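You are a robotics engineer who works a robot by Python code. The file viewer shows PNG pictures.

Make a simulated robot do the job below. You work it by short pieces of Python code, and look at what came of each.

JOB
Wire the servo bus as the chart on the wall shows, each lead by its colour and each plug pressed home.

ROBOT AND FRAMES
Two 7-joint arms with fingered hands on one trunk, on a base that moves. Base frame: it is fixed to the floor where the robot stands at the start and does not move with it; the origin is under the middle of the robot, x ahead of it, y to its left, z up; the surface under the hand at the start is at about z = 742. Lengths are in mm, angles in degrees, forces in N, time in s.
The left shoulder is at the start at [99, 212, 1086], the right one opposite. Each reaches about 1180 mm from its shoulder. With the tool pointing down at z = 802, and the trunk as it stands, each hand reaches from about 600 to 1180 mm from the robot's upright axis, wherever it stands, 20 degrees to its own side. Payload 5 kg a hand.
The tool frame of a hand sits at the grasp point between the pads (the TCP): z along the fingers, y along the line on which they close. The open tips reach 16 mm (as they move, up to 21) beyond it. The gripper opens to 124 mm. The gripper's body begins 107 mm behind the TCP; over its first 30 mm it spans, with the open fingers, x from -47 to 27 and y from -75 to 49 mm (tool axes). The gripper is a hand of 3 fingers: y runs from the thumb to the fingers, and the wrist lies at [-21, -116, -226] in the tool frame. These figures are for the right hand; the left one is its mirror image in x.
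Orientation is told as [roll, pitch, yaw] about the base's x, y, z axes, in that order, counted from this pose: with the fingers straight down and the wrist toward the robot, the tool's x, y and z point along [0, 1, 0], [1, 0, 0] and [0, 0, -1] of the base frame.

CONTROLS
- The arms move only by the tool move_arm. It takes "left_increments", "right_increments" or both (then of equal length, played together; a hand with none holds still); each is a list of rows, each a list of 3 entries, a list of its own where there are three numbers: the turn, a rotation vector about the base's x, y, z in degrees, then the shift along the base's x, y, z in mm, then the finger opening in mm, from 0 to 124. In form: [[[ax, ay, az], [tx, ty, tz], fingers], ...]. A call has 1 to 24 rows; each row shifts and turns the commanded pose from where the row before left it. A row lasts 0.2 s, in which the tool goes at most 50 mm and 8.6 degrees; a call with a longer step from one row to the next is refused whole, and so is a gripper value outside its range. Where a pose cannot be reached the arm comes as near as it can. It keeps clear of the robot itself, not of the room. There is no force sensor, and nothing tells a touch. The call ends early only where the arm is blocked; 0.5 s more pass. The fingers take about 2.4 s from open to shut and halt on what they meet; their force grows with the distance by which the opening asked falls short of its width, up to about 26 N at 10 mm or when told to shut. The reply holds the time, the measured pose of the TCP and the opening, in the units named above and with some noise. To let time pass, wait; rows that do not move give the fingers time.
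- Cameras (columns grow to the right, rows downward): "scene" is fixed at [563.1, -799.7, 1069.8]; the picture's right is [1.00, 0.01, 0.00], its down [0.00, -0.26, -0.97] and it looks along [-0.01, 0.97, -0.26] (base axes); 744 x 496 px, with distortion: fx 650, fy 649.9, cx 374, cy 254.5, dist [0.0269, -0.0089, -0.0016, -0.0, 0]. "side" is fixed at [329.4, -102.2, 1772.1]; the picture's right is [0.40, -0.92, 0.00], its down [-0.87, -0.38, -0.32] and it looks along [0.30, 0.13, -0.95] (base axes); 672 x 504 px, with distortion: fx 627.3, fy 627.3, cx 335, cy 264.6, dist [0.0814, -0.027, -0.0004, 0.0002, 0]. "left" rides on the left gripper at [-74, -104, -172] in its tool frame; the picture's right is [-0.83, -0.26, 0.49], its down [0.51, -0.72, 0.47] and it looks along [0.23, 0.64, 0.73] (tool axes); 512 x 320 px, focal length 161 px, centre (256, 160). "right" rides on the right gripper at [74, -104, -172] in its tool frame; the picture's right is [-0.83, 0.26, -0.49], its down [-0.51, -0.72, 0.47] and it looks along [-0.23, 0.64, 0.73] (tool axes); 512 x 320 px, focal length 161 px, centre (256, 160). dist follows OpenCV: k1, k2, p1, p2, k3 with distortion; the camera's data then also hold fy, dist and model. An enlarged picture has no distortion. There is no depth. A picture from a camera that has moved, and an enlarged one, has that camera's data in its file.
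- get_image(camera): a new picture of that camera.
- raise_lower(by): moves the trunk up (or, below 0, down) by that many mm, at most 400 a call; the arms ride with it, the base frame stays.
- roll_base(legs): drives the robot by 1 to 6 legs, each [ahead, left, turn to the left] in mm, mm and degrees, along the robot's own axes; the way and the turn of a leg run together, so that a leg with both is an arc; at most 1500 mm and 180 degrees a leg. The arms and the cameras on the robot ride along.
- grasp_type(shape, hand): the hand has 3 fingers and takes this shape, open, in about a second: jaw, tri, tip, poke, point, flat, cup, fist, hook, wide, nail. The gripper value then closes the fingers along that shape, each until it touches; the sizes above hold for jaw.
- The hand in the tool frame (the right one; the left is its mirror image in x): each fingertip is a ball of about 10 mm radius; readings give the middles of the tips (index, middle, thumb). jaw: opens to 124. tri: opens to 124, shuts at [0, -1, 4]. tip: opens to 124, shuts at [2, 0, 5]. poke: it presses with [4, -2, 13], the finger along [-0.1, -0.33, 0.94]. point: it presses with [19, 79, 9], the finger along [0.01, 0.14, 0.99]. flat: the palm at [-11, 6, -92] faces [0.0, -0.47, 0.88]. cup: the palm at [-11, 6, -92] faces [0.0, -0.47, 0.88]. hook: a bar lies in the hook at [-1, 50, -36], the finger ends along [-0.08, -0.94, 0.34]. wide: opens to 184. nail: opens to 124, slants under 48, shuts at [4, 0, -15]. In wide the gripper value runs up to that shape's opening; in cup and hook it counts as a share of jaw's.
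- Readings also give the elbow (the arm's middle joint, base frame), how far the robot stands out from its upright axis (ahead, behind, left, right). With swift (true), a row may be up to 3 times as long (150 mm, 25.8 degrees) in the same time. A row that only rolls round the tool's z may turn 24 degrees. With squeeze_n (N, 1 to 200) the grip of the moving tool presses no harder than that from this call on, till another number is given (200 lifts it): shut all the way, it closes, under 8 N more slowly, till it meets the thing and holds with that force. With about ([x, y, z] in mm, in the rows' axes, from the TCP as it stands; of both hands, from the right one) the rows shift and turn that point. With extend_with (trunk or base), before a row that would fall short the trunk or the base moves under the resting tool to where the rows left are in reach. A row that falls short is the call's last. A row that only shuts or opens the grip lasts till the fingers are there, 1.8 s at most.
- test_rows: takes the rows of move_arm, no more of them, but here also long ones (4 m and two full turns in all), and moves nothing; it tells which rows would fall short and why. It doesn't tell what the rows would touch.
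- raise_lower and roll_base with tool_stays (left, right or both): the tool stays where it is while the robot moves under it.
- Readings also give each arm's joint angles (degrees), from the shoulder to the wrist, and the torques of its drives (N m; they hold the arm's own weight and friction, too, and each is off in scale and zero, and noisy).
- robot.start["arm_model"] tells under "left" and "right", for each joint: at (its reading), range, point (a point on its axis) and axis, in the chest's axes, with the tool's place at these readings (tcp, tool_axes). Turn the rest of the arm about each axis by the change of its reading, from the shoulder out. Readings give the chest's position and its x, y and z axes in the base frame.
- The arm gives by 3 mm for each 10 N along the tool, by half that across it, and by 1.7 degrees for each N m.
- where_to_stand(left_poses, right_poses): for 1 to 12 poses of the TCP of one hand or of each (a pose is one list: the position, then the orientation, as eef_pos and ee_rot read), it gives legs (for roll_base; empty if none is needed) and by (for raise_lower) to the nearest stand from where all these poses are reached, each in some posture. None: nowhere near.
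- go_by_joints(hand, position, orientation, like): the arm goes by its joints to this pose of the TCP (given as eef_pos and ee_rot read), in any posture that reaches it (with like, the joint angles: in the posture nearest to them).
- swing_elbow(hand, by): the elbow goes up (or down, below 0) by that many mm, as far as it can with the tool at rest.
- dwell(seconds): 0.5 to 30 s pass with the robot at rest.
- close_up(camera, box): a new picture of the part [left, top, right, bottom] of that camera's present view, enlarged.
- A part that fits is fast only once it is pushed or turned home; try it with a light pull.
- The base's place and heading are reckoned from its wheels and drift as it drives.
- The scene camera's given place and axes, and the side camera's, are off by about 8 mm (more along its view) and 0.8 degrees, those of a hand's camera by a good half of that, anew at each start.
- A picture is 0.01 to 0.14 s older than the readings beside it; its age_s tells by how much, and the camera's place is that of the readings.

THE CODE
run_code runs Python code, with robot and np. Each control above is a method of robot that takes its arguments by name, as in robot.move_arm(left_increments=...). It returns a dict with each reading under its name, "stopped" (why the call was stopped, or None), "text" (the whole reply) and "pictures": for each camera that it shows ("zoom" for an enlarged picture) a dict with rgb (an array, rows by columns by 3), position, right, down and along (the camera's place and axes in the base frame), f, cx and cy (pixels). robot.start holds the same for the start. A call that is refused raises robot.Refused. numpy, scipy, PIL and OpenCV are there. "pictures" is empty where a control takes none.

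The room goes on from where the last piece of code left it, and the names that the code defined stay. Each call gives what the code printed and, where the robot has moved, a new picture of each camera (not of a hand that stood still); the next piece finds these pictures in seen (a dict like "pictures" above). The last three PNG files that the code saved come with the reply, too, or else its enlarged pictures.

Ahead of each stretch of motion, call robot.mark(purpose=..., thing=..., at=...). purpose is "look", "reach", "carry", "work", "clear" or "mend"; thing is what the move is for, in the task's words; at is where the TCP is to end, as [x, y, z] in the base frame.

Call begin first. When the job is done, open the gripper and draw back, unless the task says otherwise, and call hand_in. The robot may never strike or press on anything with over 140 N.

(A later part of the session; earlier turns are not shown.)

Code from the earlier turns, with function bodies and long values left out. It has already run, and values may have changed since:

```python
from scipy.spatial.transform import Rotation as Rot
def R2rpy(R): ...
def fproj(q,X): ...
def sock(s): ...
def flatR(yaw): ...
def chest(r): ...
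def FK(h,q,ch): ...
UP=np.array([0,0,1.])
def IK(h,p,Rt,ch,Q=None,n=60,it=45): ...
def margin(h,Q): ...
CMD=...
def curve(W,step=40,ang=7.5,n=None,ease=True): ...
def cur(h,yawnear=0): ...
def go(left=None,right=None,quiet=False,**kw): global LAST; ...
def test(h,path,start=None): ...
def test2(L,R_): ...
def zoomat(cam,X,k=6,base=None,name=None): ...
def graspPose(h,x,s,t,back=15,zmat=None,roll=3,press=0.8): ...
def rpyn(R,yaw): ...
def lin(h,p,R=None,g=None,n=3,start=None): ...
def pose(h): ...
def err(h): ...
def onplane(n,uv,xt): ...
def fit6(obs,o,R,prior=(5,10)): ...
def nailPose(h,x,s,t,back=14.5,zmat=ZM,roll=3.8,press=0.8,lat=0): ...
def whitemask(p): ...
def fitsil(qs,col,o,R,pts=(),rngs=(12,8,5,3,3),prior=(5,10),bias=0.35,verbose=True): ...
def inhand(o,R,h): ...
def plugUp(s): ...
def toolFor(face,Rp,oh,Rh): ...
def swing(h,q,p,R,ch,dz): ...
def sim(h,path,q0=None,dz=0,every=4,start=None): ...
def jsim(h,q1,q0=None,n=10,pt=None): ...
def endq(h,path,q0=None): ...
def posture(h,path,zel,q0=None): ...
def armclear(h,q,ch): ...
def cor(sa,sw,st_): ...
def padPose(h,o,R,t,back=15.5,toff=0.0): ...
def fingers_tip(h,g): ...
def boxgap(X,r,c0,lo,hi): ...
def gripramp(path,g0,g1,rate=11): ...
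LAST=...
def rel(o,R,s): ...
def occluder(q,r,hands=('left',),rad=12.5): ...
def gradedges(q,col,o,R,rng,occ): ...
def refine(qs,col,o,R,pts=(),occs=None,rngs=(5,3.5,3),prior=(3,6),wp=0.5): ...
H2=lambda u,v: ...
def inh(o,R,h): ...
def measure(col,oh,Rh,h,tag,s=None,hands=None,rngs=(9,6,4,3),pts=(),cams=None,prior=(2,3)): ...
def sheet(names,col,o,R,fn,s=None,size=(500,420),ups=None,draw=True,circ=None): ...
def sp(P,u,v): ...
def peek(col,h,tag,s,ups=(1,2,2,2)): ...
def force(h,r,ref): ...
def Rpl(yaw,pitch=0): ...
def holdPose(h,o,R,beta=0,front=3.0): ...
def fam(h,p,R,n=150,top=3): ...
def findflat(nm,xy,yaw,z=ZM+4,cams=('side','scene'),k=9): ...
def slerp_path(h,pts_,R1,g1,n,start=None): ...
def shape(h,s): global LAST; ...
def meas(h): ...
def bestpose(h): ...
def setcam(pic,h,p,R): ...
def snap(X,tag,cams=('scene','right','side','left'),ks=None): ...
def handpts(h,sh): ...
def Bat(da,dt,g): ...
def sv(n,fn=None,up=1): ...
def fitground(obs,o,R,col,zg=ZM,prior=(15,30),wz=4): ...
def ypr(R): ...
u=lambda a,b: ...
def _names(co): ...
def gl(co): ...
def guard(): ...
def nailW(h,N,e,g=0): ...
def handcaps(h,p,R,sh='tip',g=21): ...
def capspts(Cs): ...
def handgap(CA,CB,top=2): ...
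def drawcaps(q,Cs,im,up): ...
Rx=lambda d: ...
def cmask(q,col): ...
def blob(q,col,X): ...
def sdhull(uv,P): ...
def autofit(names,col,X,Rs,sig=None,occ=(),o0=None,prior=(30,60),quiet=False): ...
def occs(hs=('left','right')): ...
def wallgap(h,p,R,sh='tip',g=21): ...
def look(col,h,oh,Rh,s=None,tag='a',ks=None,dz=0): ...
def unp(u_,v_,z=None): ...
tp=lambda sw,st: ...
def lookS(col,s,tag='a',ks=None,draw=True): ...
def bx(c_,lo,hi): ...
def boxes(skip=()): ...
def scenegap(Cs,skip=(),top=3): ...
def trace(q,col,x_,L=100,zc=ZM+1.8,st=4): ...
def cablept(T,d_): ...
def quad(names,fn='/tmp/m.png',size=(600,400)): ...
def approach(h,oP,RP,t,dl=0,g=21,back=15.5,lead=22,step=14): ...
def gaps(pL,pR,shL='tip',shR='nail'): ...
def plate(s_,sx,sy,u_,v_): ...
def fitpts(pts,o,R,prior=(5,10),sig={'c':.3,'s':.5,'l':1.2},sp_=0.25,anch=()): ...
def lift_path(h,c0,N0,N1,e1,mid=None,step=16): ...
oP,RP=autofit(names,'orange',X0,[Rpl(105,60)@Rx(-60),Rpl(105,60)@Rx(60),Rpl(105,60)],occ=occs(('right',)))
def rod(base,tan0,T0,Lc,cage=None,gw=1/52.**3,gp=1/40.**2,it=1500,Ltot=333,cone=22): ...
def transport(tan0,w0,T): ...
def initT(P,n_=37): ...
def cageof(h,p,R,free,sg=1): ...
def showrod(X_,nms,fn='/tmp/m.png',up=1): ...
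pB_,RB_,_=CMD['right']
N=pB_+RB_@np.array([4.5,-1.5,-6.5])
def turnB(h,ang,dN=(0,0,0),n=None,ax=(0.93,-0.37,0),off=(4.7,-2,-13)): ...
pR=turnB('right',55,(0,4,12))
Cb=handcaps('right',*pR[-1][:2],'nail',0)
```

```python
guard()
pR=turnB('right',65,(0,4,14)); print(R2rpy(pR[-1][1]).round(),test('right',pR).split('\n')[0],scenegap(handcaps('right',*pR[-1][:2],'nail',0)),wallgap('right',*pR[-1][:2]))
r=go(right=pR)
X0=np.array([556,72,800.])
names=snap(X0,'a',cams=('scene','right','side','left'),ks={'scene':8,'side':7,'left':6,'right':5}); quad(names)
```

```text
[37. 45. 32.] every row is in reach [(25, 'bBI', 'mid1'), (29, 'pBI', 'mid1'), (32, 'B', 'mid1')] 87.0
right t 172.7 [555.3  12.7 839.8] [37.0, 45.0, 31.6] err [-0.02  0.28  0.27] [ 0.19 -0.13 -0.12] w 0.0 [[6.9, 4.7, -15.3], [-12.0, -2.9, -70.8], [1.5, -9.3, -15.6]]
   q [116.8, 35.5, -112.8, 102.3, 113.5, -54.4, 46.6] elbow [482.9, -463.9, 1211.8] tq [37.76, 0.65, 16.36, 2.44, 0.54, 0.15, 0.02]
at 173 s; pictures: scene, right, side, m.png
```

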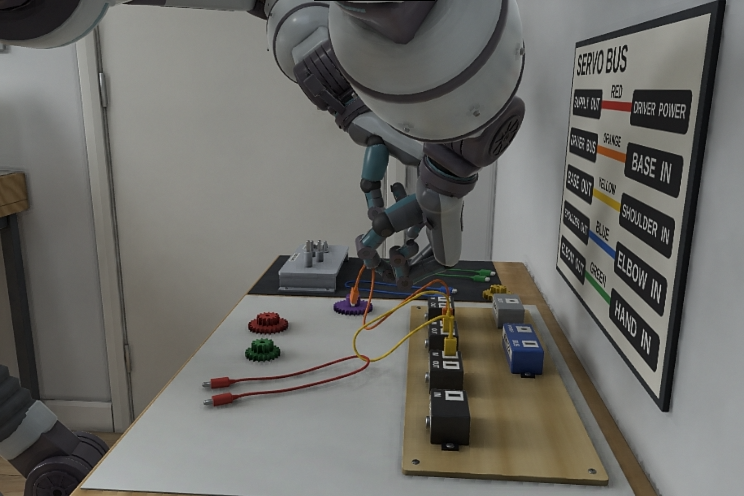

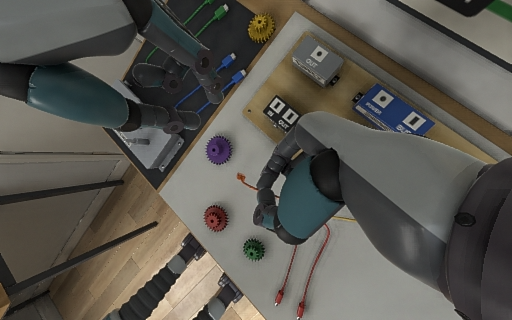

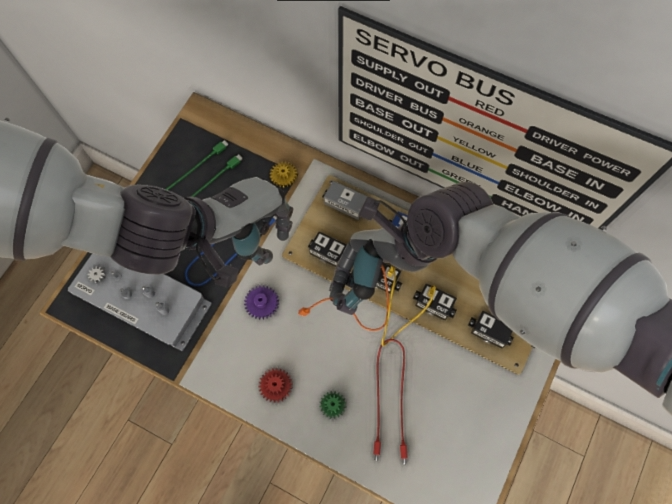

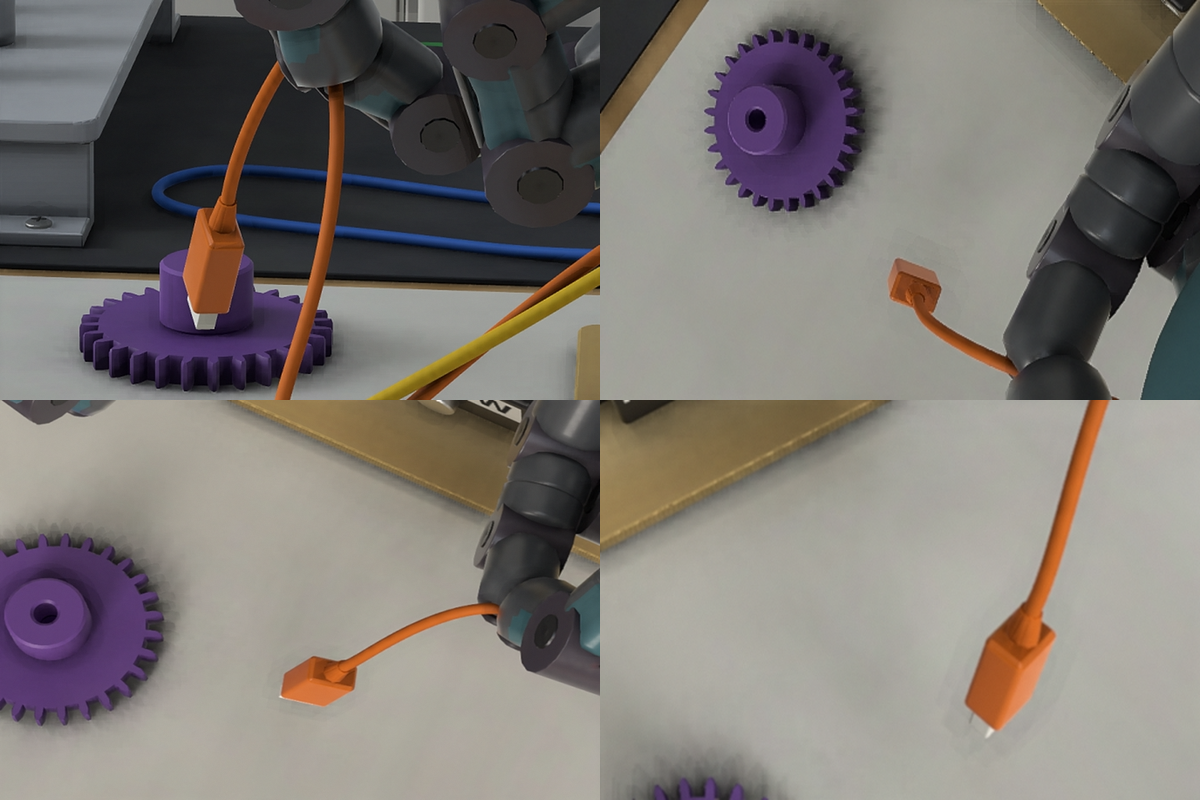

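```python
guard()
X0=np.array([536,62,790.])
names=snap(X0,'a',cams=('scene','right','side','left'),ks={'scene':11,'side':9,'left':8,'right':7})
oP,RP=autofit(names,'orange',X0,[Rpl(115,60)@Rx(-90),Rpl(115,60)@Rx(-30)],occ=occs(('right',))); sheet(names,'orange',oP,RP,'/tmp/m.png',size=(600,400),ups=(1,2,2,2))
CB=handcaps('right',*CMD['right'][:2],'nail',0)
for dl in(0,20,160,180,90,-90):
  for t in((45,55,65,75) if dl!=-90 else (100,110,120)):
    p_,R_=padPose('left',oP,RP@Rx(dl),t); print(dl,t,p_.round(0),R2rpy(R_).round(0),handgap(handcaps('left',p_,R_),CB,2),scenegap(handcaps('left',p_,R_),top=1))
```

```text
fit [535.71  63.53 780.11] [115.5  65.2 -81.1] cost [np.float64(25.6), np.float64(235.6)] n [('c_a', 74), ('r_a', 76), ('s_a', 91), ('l_a', 71)] shifts [-0.1 -0.2  0.7  0.5  0.1 -0.1 -0.1  0.1] sd [0.4 0.6 0.6 0.7 0.5 0.7]
0 45 [535.  56. 797.] [-41. -25. 106.] [(29, 'thenar', 'th2'), (29, 'thenar', 'th1')] [(44, 'purple', 'idx3')]
0 55 [536.  56. 798.] [-31. -25. 106.] [(14, 'thenar', 'th1'), (18, 'thenar', 'th2')] [(44, 'purple', 'idx3')]
0 65 [537.  56. 798.] [-21. -25. 106.] [(-1, 'thenar', 'th1'), (3, 'thenar', 'th2')] [(44, 'purple', 'idx3')]
0 75 [537.  56. 798.] [-11. -25. 106.] [(-13, 'thenar', 'th1'), (-10, 'thenar', 'th2')] [(44, 'purple', 'idx3')]
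20 45 [535.  57. 798.] [-32. -22.  84.] [(34, 'thenar', 'th1'), (36, 'thenar', 'th2')] [(43, 'purple', 'idx3')]
20 55 [536.  57. 798.] [-22. -22.  84.] [(20, 'thenar', 'th1'), (24, 'thenar', 'th2')] [(43, 'purple', 'idx3')]
20 65 [537.  57. 798.] [-12. -22.  84.] [(5, 'thenar', 'th1'), (9, 'thenar', 'th2')] [(43, 'purple', 'idx3')]
20 75 [537.  57. 799.] [ -2. -22.  84.] [(-9, 'thenar', 'th1'), (-6, 'thenar', 'th2')] [(42, 'purple', 'idx3')]
160 45 [542.  58. 797.] [-40.  24. -52.] [(-23, 'idx1', 'idx1'), (-22, 'idx1', 'idx2')] [(22, 'E', 'mid1')]
160 55 [542.  58. 797.] [-30.  24. -52.] [(-22, 'idx1', 'idx2'), (-15, 'idx1', 'idx1')] [(29, 'E', 'mid1')]
160 65 [542.  57. 798.] [-20.  24. -52.] [(-24, 'mid1', 'idx1'), (-23, 'mid1', 'idx2')] [(35, 'E', 'mid1')]
160 75 [541.  57. 798.] [-10.  24. -52.] [(-23, 'mid1', 'idx2'), (-16, 'idx1', 'mid2')] [(41, 'B', 'mid1')]
180 45 [543.  57. 796.] [-49.  25. -74.] [(-32, 'palm', 'idx1'), (-20, 'idx1', 'mid2')] [(25, 'B', 'mid1')]
180 55 [542.  57. 797.] [-39.  25. -74.] [(-30, 'palm', 'idx1'), (-22, 'idx1', 'mid2')] [(31, 'B', 'mid1')]
180 65 [542.  57. 797.] [-29.  25. -74.] [(-22, 'idx1', 'mid2'), (-21, 'mid1', 'mid2')] [(38, 'B', 'mid1')]
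180 75 [541.  56. 798.] [-19.  25. -74.] [(-23, 'mid1', 'mid2'), (-20, 'palm', 'mid3')] [(44, 'B', 'mid1')]
90 45 [539.  60. 798.] [-20.   4.  17.] [(28, 'idx2', 'idx2'), (30, 'idx2', 'idx3')] [(47, 'purple', 'idx3')]
90 55 [539.  59. 799.] [-10.   4.  17.] [(24, 'idx2', 'idx2'), (25, 'idx1', 'idx2')] [(47, 'purple', 'idx3')]
90 65 [539.  59. 799.] [-0.  4. 17.] [(18, 'idx1', 'idx2'), (18, 'idx2', 'idx2')] [(47, 'purple', 'idx3')]
90 75 [539.  58. 799.] [10.  4. 17.] [(10, 'idx1', 'idx2'), (12, 'idx2', 'idx2')] [(47, 'purple', 'idx3')]
-90 100 [539.  56. 798.] [ -15.   -4. -163.] [(-10, 'palm', 'thenar'), (-6, 'flange', 'palm')] [(46, 'purple', 'th2')]
-90 110 [539.  56. 799.] [  -5.   -4. -163.] [(5, 'wrist', 'cam'), (12, 'mid3', 'idx3')] [(46, 'purple', 'th2')]
-90 120 [538.  57. 799.] [   5.   -4. -163.] [(22, 'th1', 'idx2'), (22, 'mid3', 'idx3')] [(46, 'purple', 'th2')]
at 173 s; pictures: m.png
```

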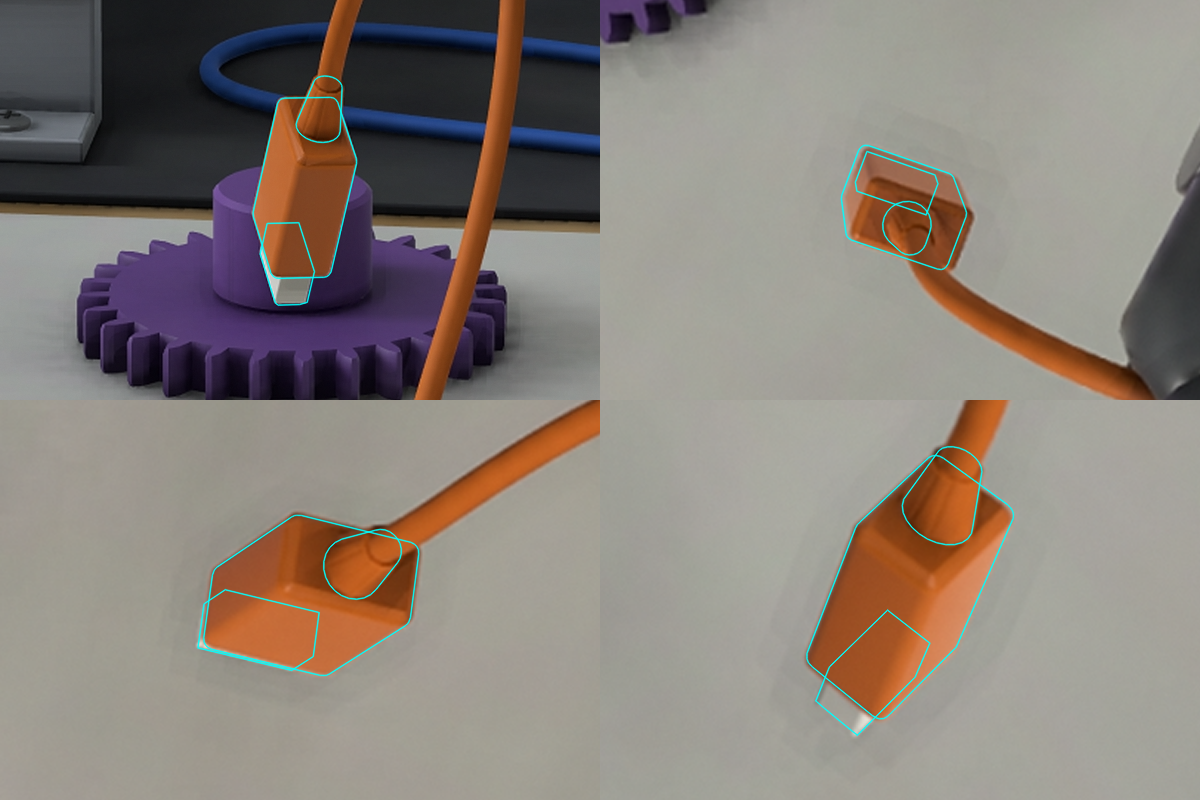

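```python
guard()
for t in(60,66,72):
  for dyaw in(0,12):
    p_,R_=padPose('left',oP,RP@Rx(90),t); oh,Rh=(oP-p_)@R_,R_.T@RP
    pp,RR=toolFor(sock('BUS')-UP*8,plugUp(1),oh,Rh); RR=Rot.from_euler('z',dyaw,degrees=True).as_matrix()@RR; e_=R2rpy(RR)
    if e_[2]<0: pp,RR=toolFor(sock('BUS')-UP*8,plugUp(-1),oh,Rh); RR=Rot.from_euler('z',dyaw,degrees=True).as_matrix()@RR; e_=R2rpy(RR)
    pth=curve([cur('left',0),[*p_,*R2rpy(R_),20],[660,0,880,-15,0,45,20],[*(pp+UP*50),*e_,20],[*pp,*e_,20]],step=45,ang=8); print(t,dyaw,e_.round(),len(pth),test('left',pth).split('\n')[0][:200])
am=robot.start['arm_model']['left']; print(am['range'])
p_,R_=padPose('left',oP,RP@Rx(-90),115); oh,Rh=(oP-p_)@R_,R_.T@RP
for s_ in(1,-1):
    pp,RR=toolFor(sock('BUS'),plugUp(s_),oh,Rh); print(R2rpy(RR).round(),scenegap(handcaps('left',pp,RR,'tip',6)))
```

```text
60 0 [-30.   0.  86.] 16 left hand would fall short: row 9, 10, 11, 12, 13, 14, 15, 16 (row 9: the arm would meet the other arm; short by 6.0 mm and 2.0 degrees; another posture of the arm reaches the last pose; with extend_w
60 12 [-30.  -0.  98.] 17 left hand would fall short: row 9, 10, 11, 12, 13, 14, 15, 16, 17 (row 9: the arm would meet the other arm; short by 11.0 mm and 4.0 degrees; another posture of the arm reaches the last pose; with ext
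66 0 [-24.   0.  86.] 16 left hand would fall short: row 10, 11, 12, 13, 14, 15, 16 (row 10: the arm would meet the other arm; short by 22.0 mm and 8.0 degrees; the last pose is in reach with the trunk moved by 50.0 mm; with 
66 12 [-24.   0.  98.] 17 left hand would fall short: row 9, 10, 11, 12, 13, 14, 15, 16, 17 (row 9: the arm would meet the other arm; short by 7.0 mm and 2.0 degrees; the last pose is in reach with the trunk moved by 50.0 mm; 
72 0 [-18.   0.  86.] 17 left hand would fall short: row 11, 12, 13, 14, 15, 16, 17 (row 11: the arm would meet the other arm; short by 23.0 mm and 7.0 degrees; the last pose is in reach with the trunk moved by 50.0 mm; with 
72 12 [-18.   0.  98.] 18 left hand would fall short: row 10, 11, 12, 13, 14, 15, 16, 17, 18 (row 10: the arm would meet the other arm; short by 9.0 mm and 3.0 degrees; the last pose is in reach with the trunk moved by 50.0 mm
[[-66.0, 170.0], [-23.0, 147.0], [-147.0, 147.0], [2.0, 144.0], [-164.0, 164.0], [-115.0, 115.0], [-172.0, 172.0]]
[ 25.   0. -94.] [(5, 'drv', 'idx3'), (36, 'board', 'idx3'), (56, 'bBO', 'thenar')]
[25.  0. 86.] [(-98, 'wall', 'cam'), (5, 'drv', 'idx3'), (36, 'board', 'idx3')]
at 173 s; pictures: scene, side
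```

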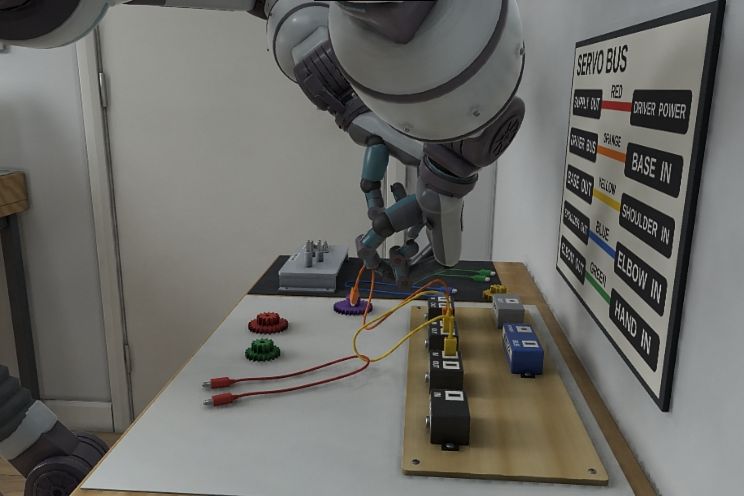

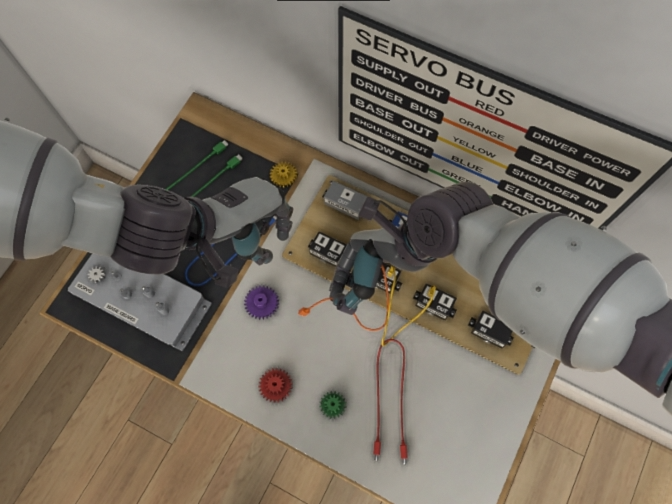

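```python
guard()
ch=chest(LAST)
cr=cur('right',30); pRx=[tuple(CMD['right'])]*5+curve([cr,[570,-120,900,25,20,30,16],[560,-330,900,10,0,30,16]],step=48,ang=8)
for t in(60,66,72):
  for dyaw in(0,12):
    p_,R_=padPose('left',oP,RP@Rx(90),t); oh,Rh=(oP-p_)@R_,R_.T@RP
    for s_ in(1,-1):
        pp,RR=toolFor(sock('BUS')-UP*8,plugUp(s_),oh,Rh); RR=Rot.from_euler('z',dyaw,degrees=True).as_matrix()@RR; e_=R2rpy(RR)
        if e_[2]>0: break
    pth=curve([cur('left',0),[*p_,*R2rpy(R_),20],[570,50,850,-5,0,25,20],[660,0,880,-15,0,45,20],[*(pp+UP*50),*e_,20],[*pp,*e_,20]],step=35,ang=7); print(t,dyaw,e_.round(),len(pth),test2(pth,pRx).split('\n')[0][:170])
    Q,P=IK('left',pp,RR,ch,n=200); sel=(Q[:,5]<0)&(Q[:,6]>0); 
    if sel.any(): m_=margin('left',Q[sel]); print('   best',m_.max().round(),Q[sel][m_.argmax()].round(),P[sel][m_.argmax(),3].round())
```

```text
60 0 [-30.   0.  86.] 19 left hand would fall short: row 17 (row 17: joint 6, 7 at its end (1 is at the shoulder); short by 11.0 mm and 3.0 degrees; another posture of the arm reaches the last po
   best 2.0 [  46.  -21.  -27.   88.  -57. -100.  110.] [244.  21. 826.]
60 12 [-30.  -0.  98.] 21 left hand would fall short: row 17, 18, 19 (row 17: joint 6, 7 at its end (1 is at the shoulder); short by 9.0 mm and 5.0 degrees; another posture of the arm reaches the 
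   best 2.0 [  53.  -19.  -32.   81.  -52. -113.  124.] [292.  38. 841.]
66 0 [-24.   0.  86.] 19 every row is in reach
   best 5.0 [  52.  -18.  -31.   85.  -49. -109.  110.] [284.  47. 833.]
66 12 [-24.   0.  98.] 20 left hand would fall short: row 17, 18 (row 17: joint 6, 7 at its end (1 is at the shoulder); short by 13.0 mm and 7.0 degrees; the last pose is in reach with the trunk m
   best 0.0 [  53.  -23.  -26.   79.  -55. -113.  118.] [291.  10. 854.]
72 0 [-18.   0.  86.] 19 every row is in reach
   best 3.0 [ 102.    6.  -98.   83.   50. -111.  169.] [ 533.  228. 1095.]
72 12 [-18.   0.  98.] 21 left hand would fall short: row 18, 19 (row 18: joint 6, 7 at its end (1 is at the shoulder); short by 6.0 mm and 4.0 degrees; the last pose is in reach with the trunk mo
at 173 s; pictures: scene, side
```

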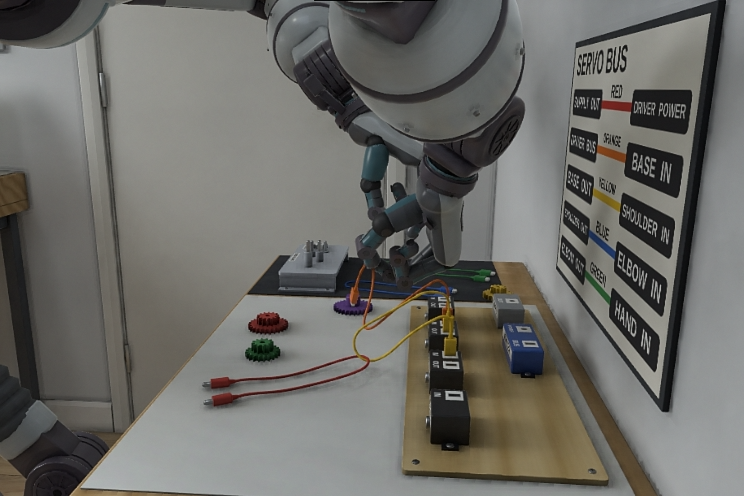

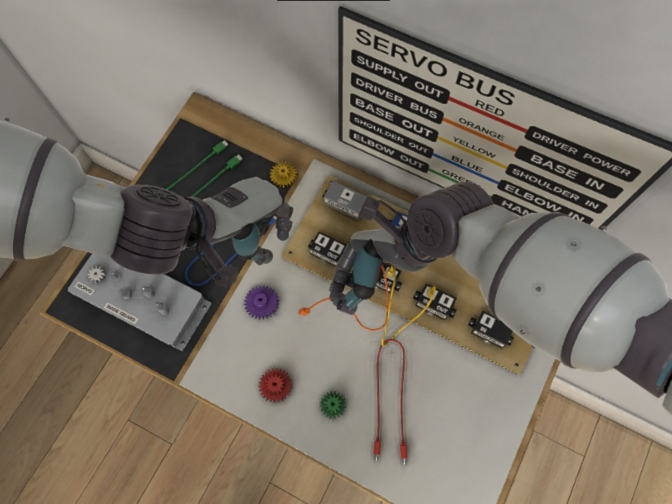

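```python
guard()
print(LAST['text'][:1500]); print(ch); print(robot.start['text'][-900:] if 'text' in robot.start else robot.start.keys())
for dz in(100,200):
  ch2=(ch[0]+UP*dz,ch[1])
  p_,R_=padPose('left',oP,RP@Rx(90),70); oh,Rh=(oP-p_)@R_,R_.T@RP
  for s_ in(1,-1):
        pp,RR=toolFor(sock('BUS')+UP*25,plugUp(s_),oh,Rh); RR=Rot.from_euler('z',10,degrees=True).as_matrix()@RR; e_=R2rpy(RR)
        if e_[2]>0: break
  Q,P=IK('left',pp,RR,ch2,n=300); sel=(Q[:,5]<0)&(Q[:,6]>0)&(P[:,3,2]>1000)
  if sel.any(): m_=margin('left',Q[sel]); print(dz,'best',m_.max().round(),Q[sel][m_.argmax()].round(),P[sel][m_.argmax(),3].round())
```

```text
t: 172.7
left_eef_pos: [599.4, 134.2, 869.6]
left_ee_rot: [-12.2, -0.3, -7.9]
left_gripper_width: 20.0
left_shape: tip
left_fingertips: [[-1.6, 21.1, 5.5], [12.6, -5.0, -57.0], [0.6, -22.0, 4.0]]
left_joint angles: [127.2, 57.8, -123.3, 131.4, 36.1, -48.9, 93.0]
left_joint torques: [28.96, -4.73, 17.23, -0.66, -0.77, 0.02, -0.59]
left_elbow: [351.1, 602.0, 1256.2]
right_eef_pos: [555.3, 12.7, 839.8]
right_ee_rot: [37.0, 45.0, 31.6]
right_gripper_width: 0.0
right_shape: nail
right_fingertips: [[6.9, 4.7, -15.3], [-12.0, -2.9, -70.8], [1.5, -9.3, -15.6]]
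right_joint angles: [116.8, 35.5, -112.8, 102.3, 113.5, -54.4, 46.6]
right_joint torques: [37.76, 0.65, 16.36, 2.44, 0.54, 0.15, 0.02]
right_elbow: [482.9, -463.9, 1211.8]
right joints allow a turn about the tool's z of: [150.0, -140.0]
trunk travel left (down, up): [-425.0, 138.0]
robot x, y, heading: [-0.2, 1.4, -0.1]
stands out: [738.0, 261.0, 688.0, 552.0]
chest position: [55.9, -0.5, 1240.9]
chest axes: [[0.8851, -0.0001, -0.4655], [0.0, 1.0, -0.0001], [0.4655, 0.0001, 0.8851]]
(array([  55.9,   -0.5, 1240.9]), array([[ 0.89,  0.  ,  0.47],
       [-0.  ,  1.  ,  0.  ],
       [-0.47, -0.  ,  0.89]]))
ot: [-0.1, -0.1, 0.0]
left_gripper_width: 123.5
left_shape: jaw
left_fingertips: [[-8.4, 71.0, 3.9], [15.9, 71.6, 4.4], [-0.3, -71.5, 2.2]]
left_joint angles: [79.0, 42.7, 2.3, 114.7, 47.6, -115.0, 16.4]
left_joint torques: [30.27, 15.22, 11.24, 1.86, -0.2, 0.77, -0.58]
left_elbow: [364.8, 536.5, 853.0]
right_eef_pos: [658.5, -220.7, 998.3]
right_ee_rot: [-0.1, 0.1, 0.0]
right_gripper_width: 123.6
right_shape: jaw
right_fingertips: [[9.3, 71.2, 4.1], [-16.5, 72.0, 4.5], [-0.2, -72.0, 2.2]]
right_joint angles: [92.4, 43.9, -26.7, 128.6, 54.1, -115.2, 49.3]
right_joint torques: [30.47, 8.63, 11.15, 2.91, -0.76, 0.59, 0.15]
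right_elbow: [414.2, -531.8, 913.3]
trunk travel left (down, up): [-275.0, 288.0]
robot x, y, heading: [-0.2, 1.4, -0.1]
stands out: [797.0, 297.0, 627.0, 626.0]
chest position: [82.5, -0.4, 1098.1]
chest axes: [[0.8074, 0.0, -0.59], [0.0, 1.0, 0.0], [0.59, 0.0, 0.8074]]
100 best 0.0 [  91.    3.  -91.   73.   40. -114.  172.] [ 501.  199. 1114.]
200 best 8.0 [  57.  -13.  -39.   62.  -30. -107.  137.] [ 323.   80. 1043.]
at 173 s; pictures: none, as the robot has not moved
```

```python
guard()
pA,RA=padPose('left',oP,RP@Rx(-90),116); eA=rpyn(RA,-160); print(pA,eA)
pre=pA-RA[:,0]*16+UP*20
pL=curve([cur('left',0),[565,135,865,-6,-2,-70,21],[*(pA-RA[:,0]*50+UP*45),*(eA+[0,0,14]),21],[*pre,*eA,21],[*pA,*eA,21]],step=16,ang=8)
print(len(pL),test('left',pL).split('\n')[0]); print([handgap(handcaps('left',p_,R_),CB,1)[0][0] for p_,R_,g_ in pL]); q1=sim('left',pL,every=6)
oh,Rh=(oP-pA)@RA,RA.T@RP
for s_ in(1,-1):
    pH,RH=toolFor(sock('BUS')+UP*22,plugUp(s_),oh,Rh); eH=rpyn(RH,-90)
    if abs(eH[2]+90)<60: break
print(s_,pH,eH)
pL2=curve([np.r_[pA,eA,0],[575,45,850,3,-3,-150,0],[680,-25,875,15,0,-112,0],[*(pH+[-10,6,20]),*eH,0],[*pH,*eH,0]],step=30); sim('left',pL2,q0=q1,every=4)
```

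```text
[538.52  56.94 798.82] [   1.44   -3.75 -162.63]
24 every row is in reach
[83, 81, 79, 76, 74, 72, 72, 71, 68, 67, 65, 61, 58, 56, 56, 58, 61, 64, 65, 52, 33, 22, 18, 18]
0 [597. 135. 870.] [ 129.   58. -125.  131.   38.  -45.   88.] elb [ 350.  602. 1264.] wr [ 498.  225. 1086.] (226, 293)
6 no IK
1 [747.8  -80.09 819.84] [ 26.     0.   -93.88]
0 no IK
at 173 s; pictures: scene, side
```

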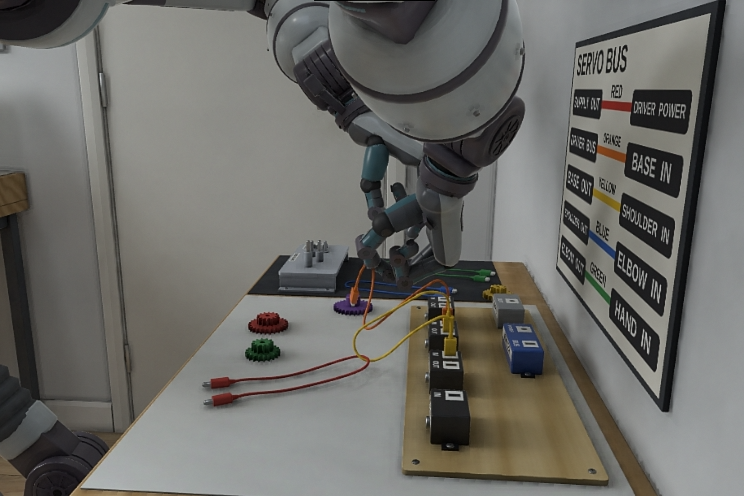

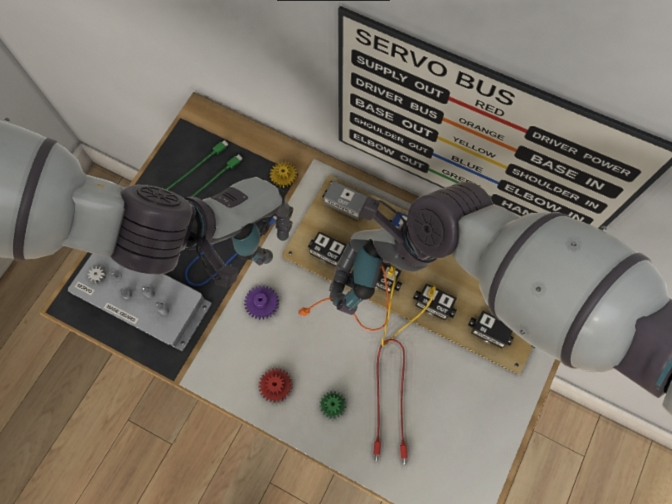

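```python
guard()
def step_ik(h,q,p,R,ch,it=12):
    rg_=np.array(robot.start['arm_model'][h]['range'],float); q=np.clip(np.array(q,float),rg_[:,0],rg_[:,1])
    for _ in range(it):
        x_,Rr,P,A=FK(h,q,ch); e=np.r_[(p-x_)/1000,Rot.from_matrix(R@Rr.T).as_rotvec()*0.3]
        if np.linalg.norm(e)<1e-5: break
        J=np.r_[np.cross(A,x_-P).T/1000,A.T*0.3]; free=np.ones(7,bool)
        for _2 in range(4):
            dq=np.zeros(7); Jf=J[:,free]; dq[free]=Jf.T@np.linalg.solve(Jf@Jf.T+1e-5*np.eye(6),e); dq=np.degrees(dq); dq*=min(1,12/abs(dq).max())
            bad=((q<=rg_[:,0]+1e-6)&(dq<0))|((q>=rg_[:,1]-1e-6)&(dq>0))
            if not bad.any(): break
            free&=~bad
        q=np.clip(q+dq,rg_[:,0],rg_[:,1])
    x_,Rr,P,A=FK(h,q,ch); return q,np.linalg.norm(p-x_)+np.degrees(Rot.from_matrix(R@Rr.T).magnitude()),P
def sim2(h,path,q0=None,every=4,start=None):
    ch=chest(LAST); q=np.array(LAST[h+'_joint angles'] if q0 is None else q0,float); worst=[999,999]; p0,R0_=FK(h,q,ch)[:2]; we=0; big=0
    for i,(p,R,g) in enumerate(path):
        rv=Rot.from_matrix(R@R0_.T).as_rotvec(); qo=q
        for f_ in(.25,.5,.75,1): q,e,P=step_ik(h,q,p0+(p-p0)*f_,Rot.from_rotvec(rv*f_).as_matrix()@R0_,ch,it=8)
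        p0,R0_=p,R; c_=armclear(h,q,ch); worst=np.minimum(worst,c_); we=max(we,e); big=max(big,abs(q-qo).max())
        if i%every==0 or i==len(path)-1: print(i,p.round(0),q.round(0),'elb',P[3].round(0),c_,round(e,1))
    print(h,'worst (table, wall)',worst,'miss',round(we,1),'joint step',round(big)); return q
q1=sim2('left',pL); sim2('left',pL2,q0=q1)
```

```text
0 [597. 135. 870.] [ 129.   58. -125.  131.   38.  -45.   88.] elb [ 350.  602. 1265.] (226, 293) 0.0
4 [580. 135. 868.] [ 142.   54. -141.  126.   58.  -21.   49.] elb [ 358.  586. 1328.] (226, 264) 0.0
8 [563. 135. 865.] [ 136.   55. -134.  120.  112.  -25.  -30.] elb [ 361.  589. 1303.] (227, 225) 0.0
12 [544. 129. 860.] [ 127.   54. -121.  116.  126.  -44.  -67.] elb [ 378.  581. 1260.] (231, 190) 0.0
16 [527. 116. 850.] [ 122.   48. -117.  111.  129.  -60.  -92.] elb [ 419.  544. 1243.] (217, 159) 0.0
20 [531.  81. 826.] [ 119.   36. -115.  104.  128.  -73. -109.] elb [ 478.  469. 1226.] (184, 124) 0.0
23 [539.  57. 799.] [ 117.   32. -115.  100.  127.  -72. -110.] elb [ 494.  441. 1209.] (157, 114) 0.0
left worst (table, wall) [157 114] miss 0.0 joint step 29
0 [547.  55. 814.] [ 118.   33. -115.  100.  129.  -71. -109.] elb [ 492.  445. 1216.] (172, 108) 0.0
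4 [619.  20. 866.] [ 121.   36. -112.  100.  131.  -57.  -92.] elb [ 480.  466. 1242.] (230, 84) 0.0
8 [693. -35. 873.] [ 127.   33. -119.  102.  119.  -29.  -66.] elb [ 491.  443. 1280.] (234, 99) 0.0
12 [748. -80. 820.] [ 138.   11. -147.   98.  123.    6.  -48.] elb [ 527.  285. 1370.] (172, 103) 0.0
left worst (table, wall) [172  84] miss 0.0 joint step 21
at 173 s; pictures: none, as the robot has not moved
```

```python
guard()
robot.mark(purpose='reach',thing='second orange plug',at=pA.round().tolist())
r=go(left=pL)
names=snap(oP-RP[:,0]*10,'a',cams=('scene','right','side','left'),ks={'scene':10,'side':7,'left':7,'right':7})
sheet(names,'orange',oP,RP,'/tmp/m.png',size=(600,480),ups=(1,2,2,2))
```

```text
left t 178.2 [537.5  55.9 798.8] [1.4, -3.9, -162.9] err [-1.02 -1.04 -0.02] [-0.01  0.16 -0.27] w 20.0 [[-1.6, 21.1, 5.5], [12.6, -5.0, -57.0], [0.6, -22.0, 4.0]]
   q [112.1, 33.9, -109.1, 100.3, 123.4, -75.9, -107.8] elbow [486.7, 447.5, 1180.3] tq [40.59, -1.27, 18.91, -1.0, 1.1, -1.03, -0.52]
at 178 s; pictures: scene, left, side, m.png
```

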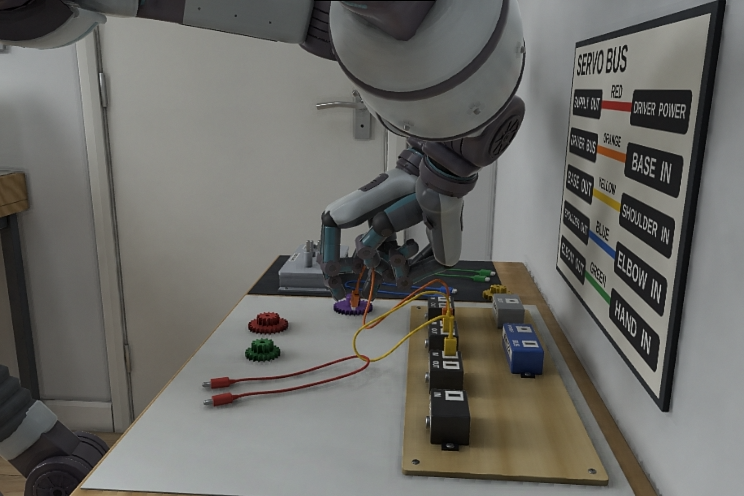

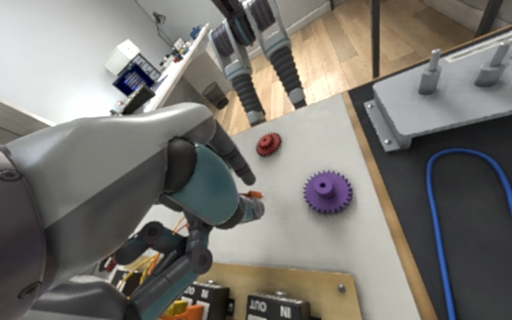

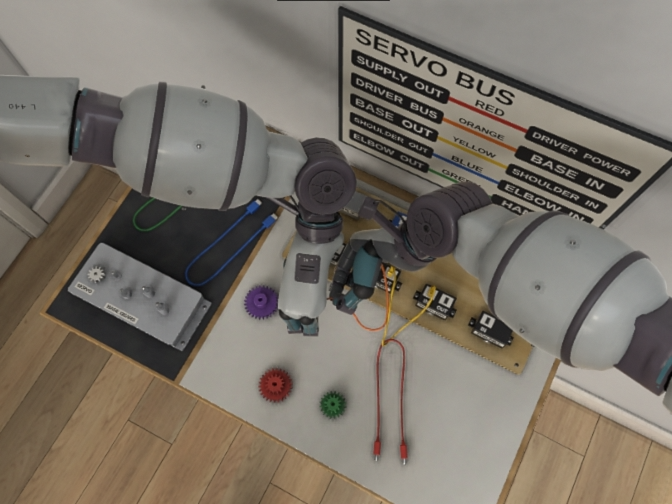

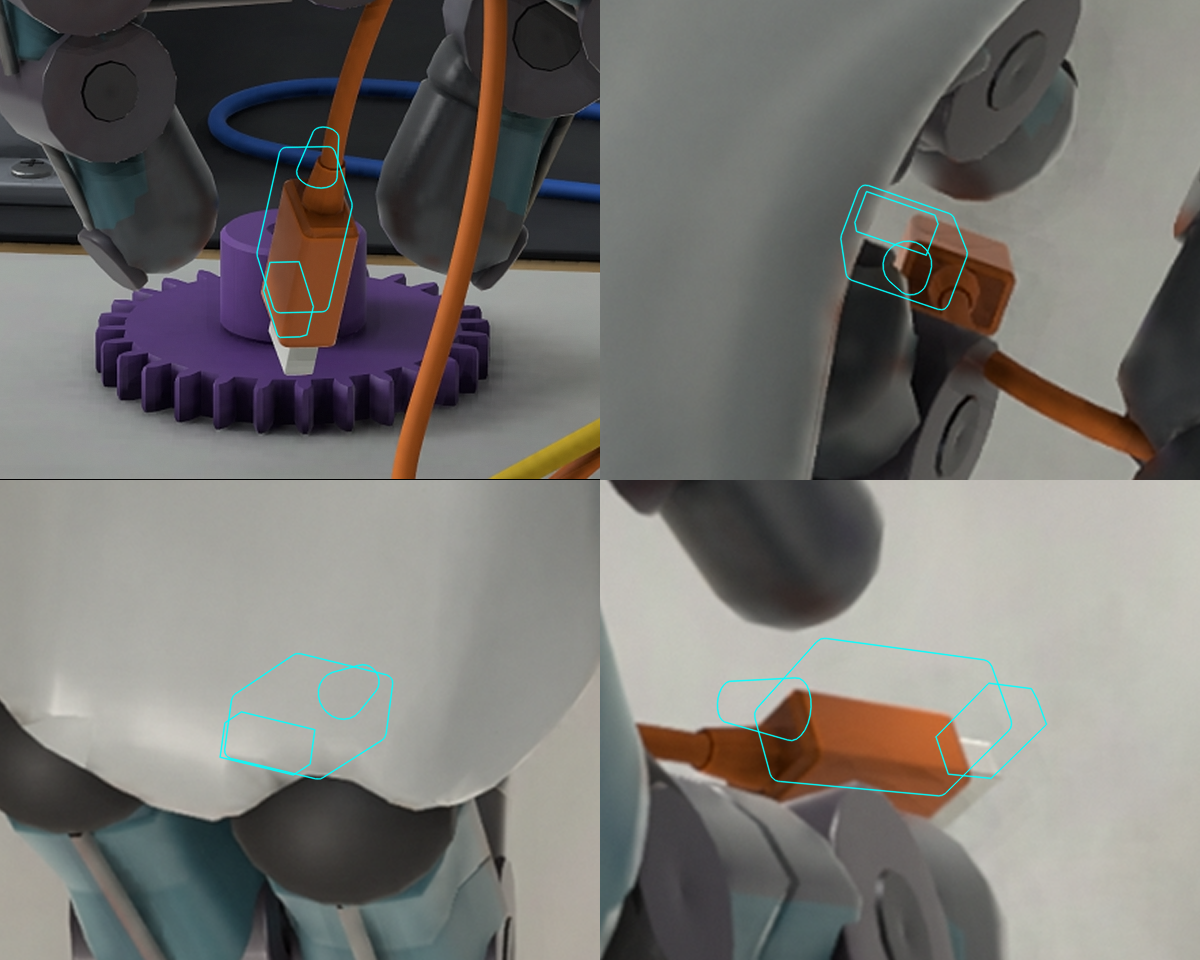

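```python
guard()
use=[names[0],names[1],names[3]]
pts=[sp(cor(-1,1,1),305,232),sp(cor(-1,1,-1),357,227),sp(cor(1,1,1),282,346),sp(cor(1,1,-1),334,345),sp(cor(-1,-1,1),286,184)]
print([ (fproj(pts[0][0],oP+RP@np.array(P))[0]-uv).round() for q,P,uv in pts])
oQ,RQ=autofit(use,'orange',oP-RP[:,0]*10+[1,-5,-3],[RP],o0=oP+[1,-5,-3],occ=occs(),prior=(5,8))
sheet(use,'orange',oQ,RQ,'/tmp/m.png',size=(600,400),ups=(1,2,2)); inhand(oQ,RQ,'left')
p2,R2_=padPose('left',oQ,RQ@Rx(-90),116); print(p2-pA,(p2-pA)@RA,R2rpy(R2_),R2rpy(RA),handgap(handcaps('left',p2,RA),CB))
zoomat('scene',oP+[10,-15,45],7,name='c_b'); sv('c_b',up=1.5)
```

```text
[array([ -5., -27.]), array([ -6., -23.]), array([ -7., -34.]), array([ -8., -34.]), array([ -5., -36.])]
fit [536.71  56.94 777.  ] [118.2  67.7 -76.4] cost [np.float64(45.9)] n [('c_a', 83), ('r_a', 52), ('l_a', 51)] shifts [ 0.  -0.1 -0.3  0.4  0.2  1.6] sd [0.4 1.  0.6 1.9 0.7 1. ]
in hand: face [-1.09  0.3  21.87] axis [-0.4   0.01  0.92] w [0.92 0.04 0.39] t_eff 113.3
[ 1.01 -5.64 -2.81] [5.61 0.54 2.99] [   4.29   -5.09 -164.33] [   1.44   -3.75 -162.63] [(13, 'mid3', 'idx3'), (14, 'th1', 'idx2')]
at 178 s; pictures: m.png, c_b.png
```

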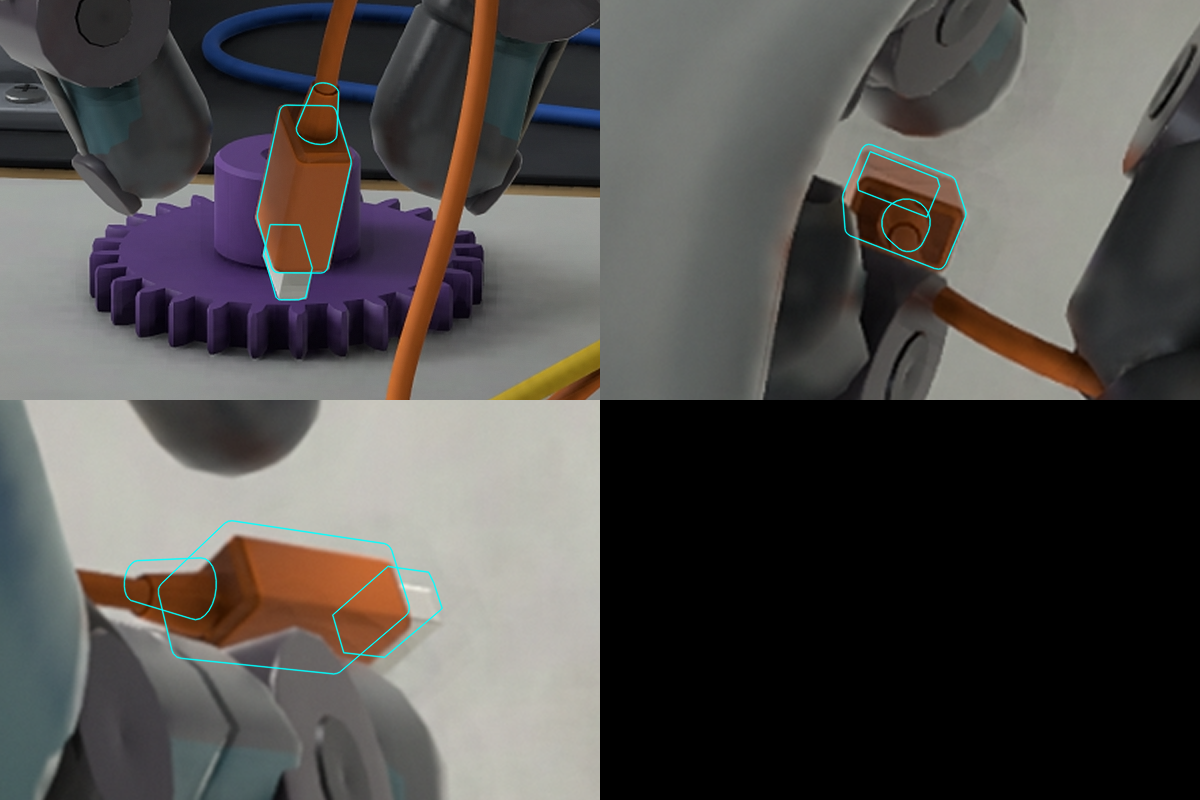

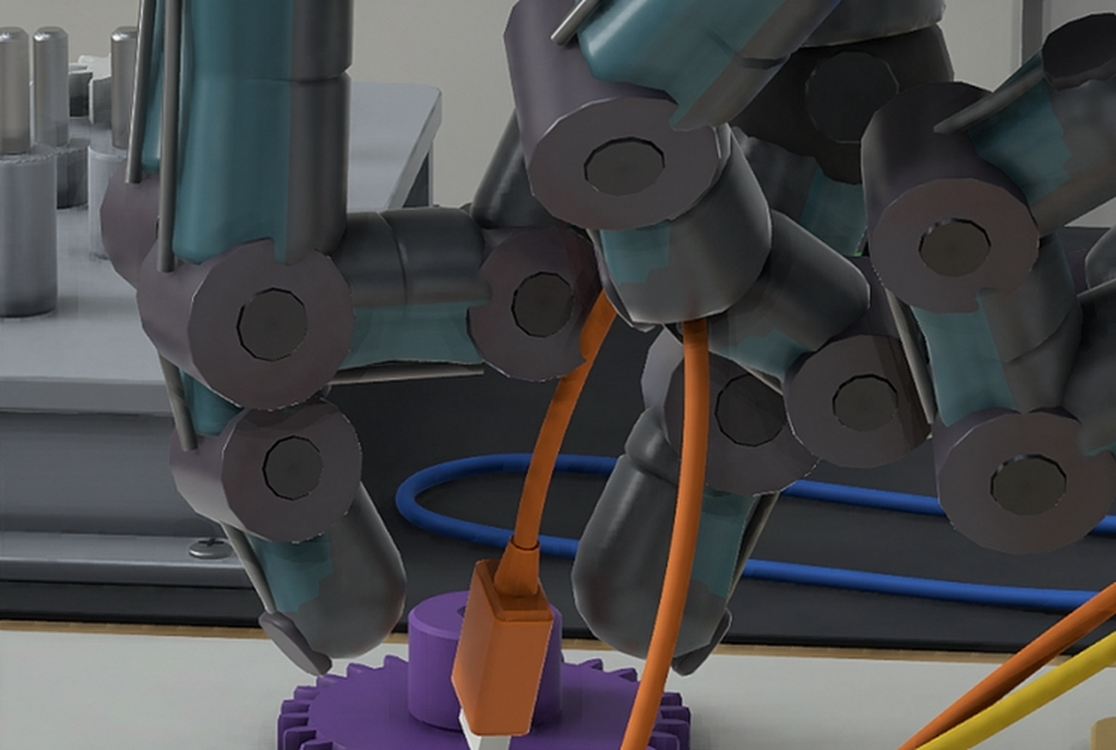

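```python
guard()
mid_=np.array([-0.8,-0.5,4.6]); c_=pA+RA@mid_
_,R3=padPose('left',oP,RP@Rx(-88),126); p3=c_+RA@np.array([4.6,0.8,2.6])-R3@mid_
print(R2rpy(R3),handgap(handcaps('left',p3,R3),CB))
r=go(left=lin('left',p3,R3,n=3))
names=snap(oQ-RQ[:,0]*10,'a',cams=('scene','right','side','left'),ks={'scene':10,'side':7,'left':7,'right':7}); use=[names[0],names[1],names[3]]
oQ,RQ=autofit(use,'orange',oQ-RQ[:,0]*10,[RQ],o0=oQ,occ=occs(),prior=(5,8))
sheet(use,'orange',oQ,RQ,'/tmp/m.png',size=(600,400),ups=(1,2,2)); oh,Rh=inhand(oQ,RQ,'left'); print('pinch point in hand',oh-Rh[:,0]*15)
```

```text
[  11.57   -4.57 -164.46] [(20, 'th1', 'idx2'), (22, 'th1', 'idx3')]
left t 179.4 [538.3  53.5 797.6] [11.1, -4.7, -164.6] err [-0.52  0.48  1.16] [ 0.42  0.25 -0.18] w 20.0 [[-1.6, 21.1, 5.5], [12.6, -5.0, -57.0], [0.6, -22.0, 4.0]]
   q [109.0, 38.0, -105.5, 101.9, 123.8, -72.9, -115.9] elbow [464.1, 479.3, 1161.7] tq [38.12, -1.07, 18.8, -0.1, 1.24, -0.88, -0.56]
fit [535.98  60.96 779.12] [120.1  67.5 -73.9] cost [np.float64(13.6)] n [('c_a', 80), ('r_a', 65), ('l_a', 67)] shifts [ 0.  -0.4 -0.3  0.3  1.1  0.1] sd [0.4 1.3 1.1 1.9 0.6 1. ]
in hand: face [-11.72  -0.77  15.28] axis [-0.55  0.02  0.84] w [0.84 0.02 0.55] t_eff 123.3
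pinch point in hand [-3.48 -1.1   2.74]
at 179 s; pictures: scene, left, side, m.png
```

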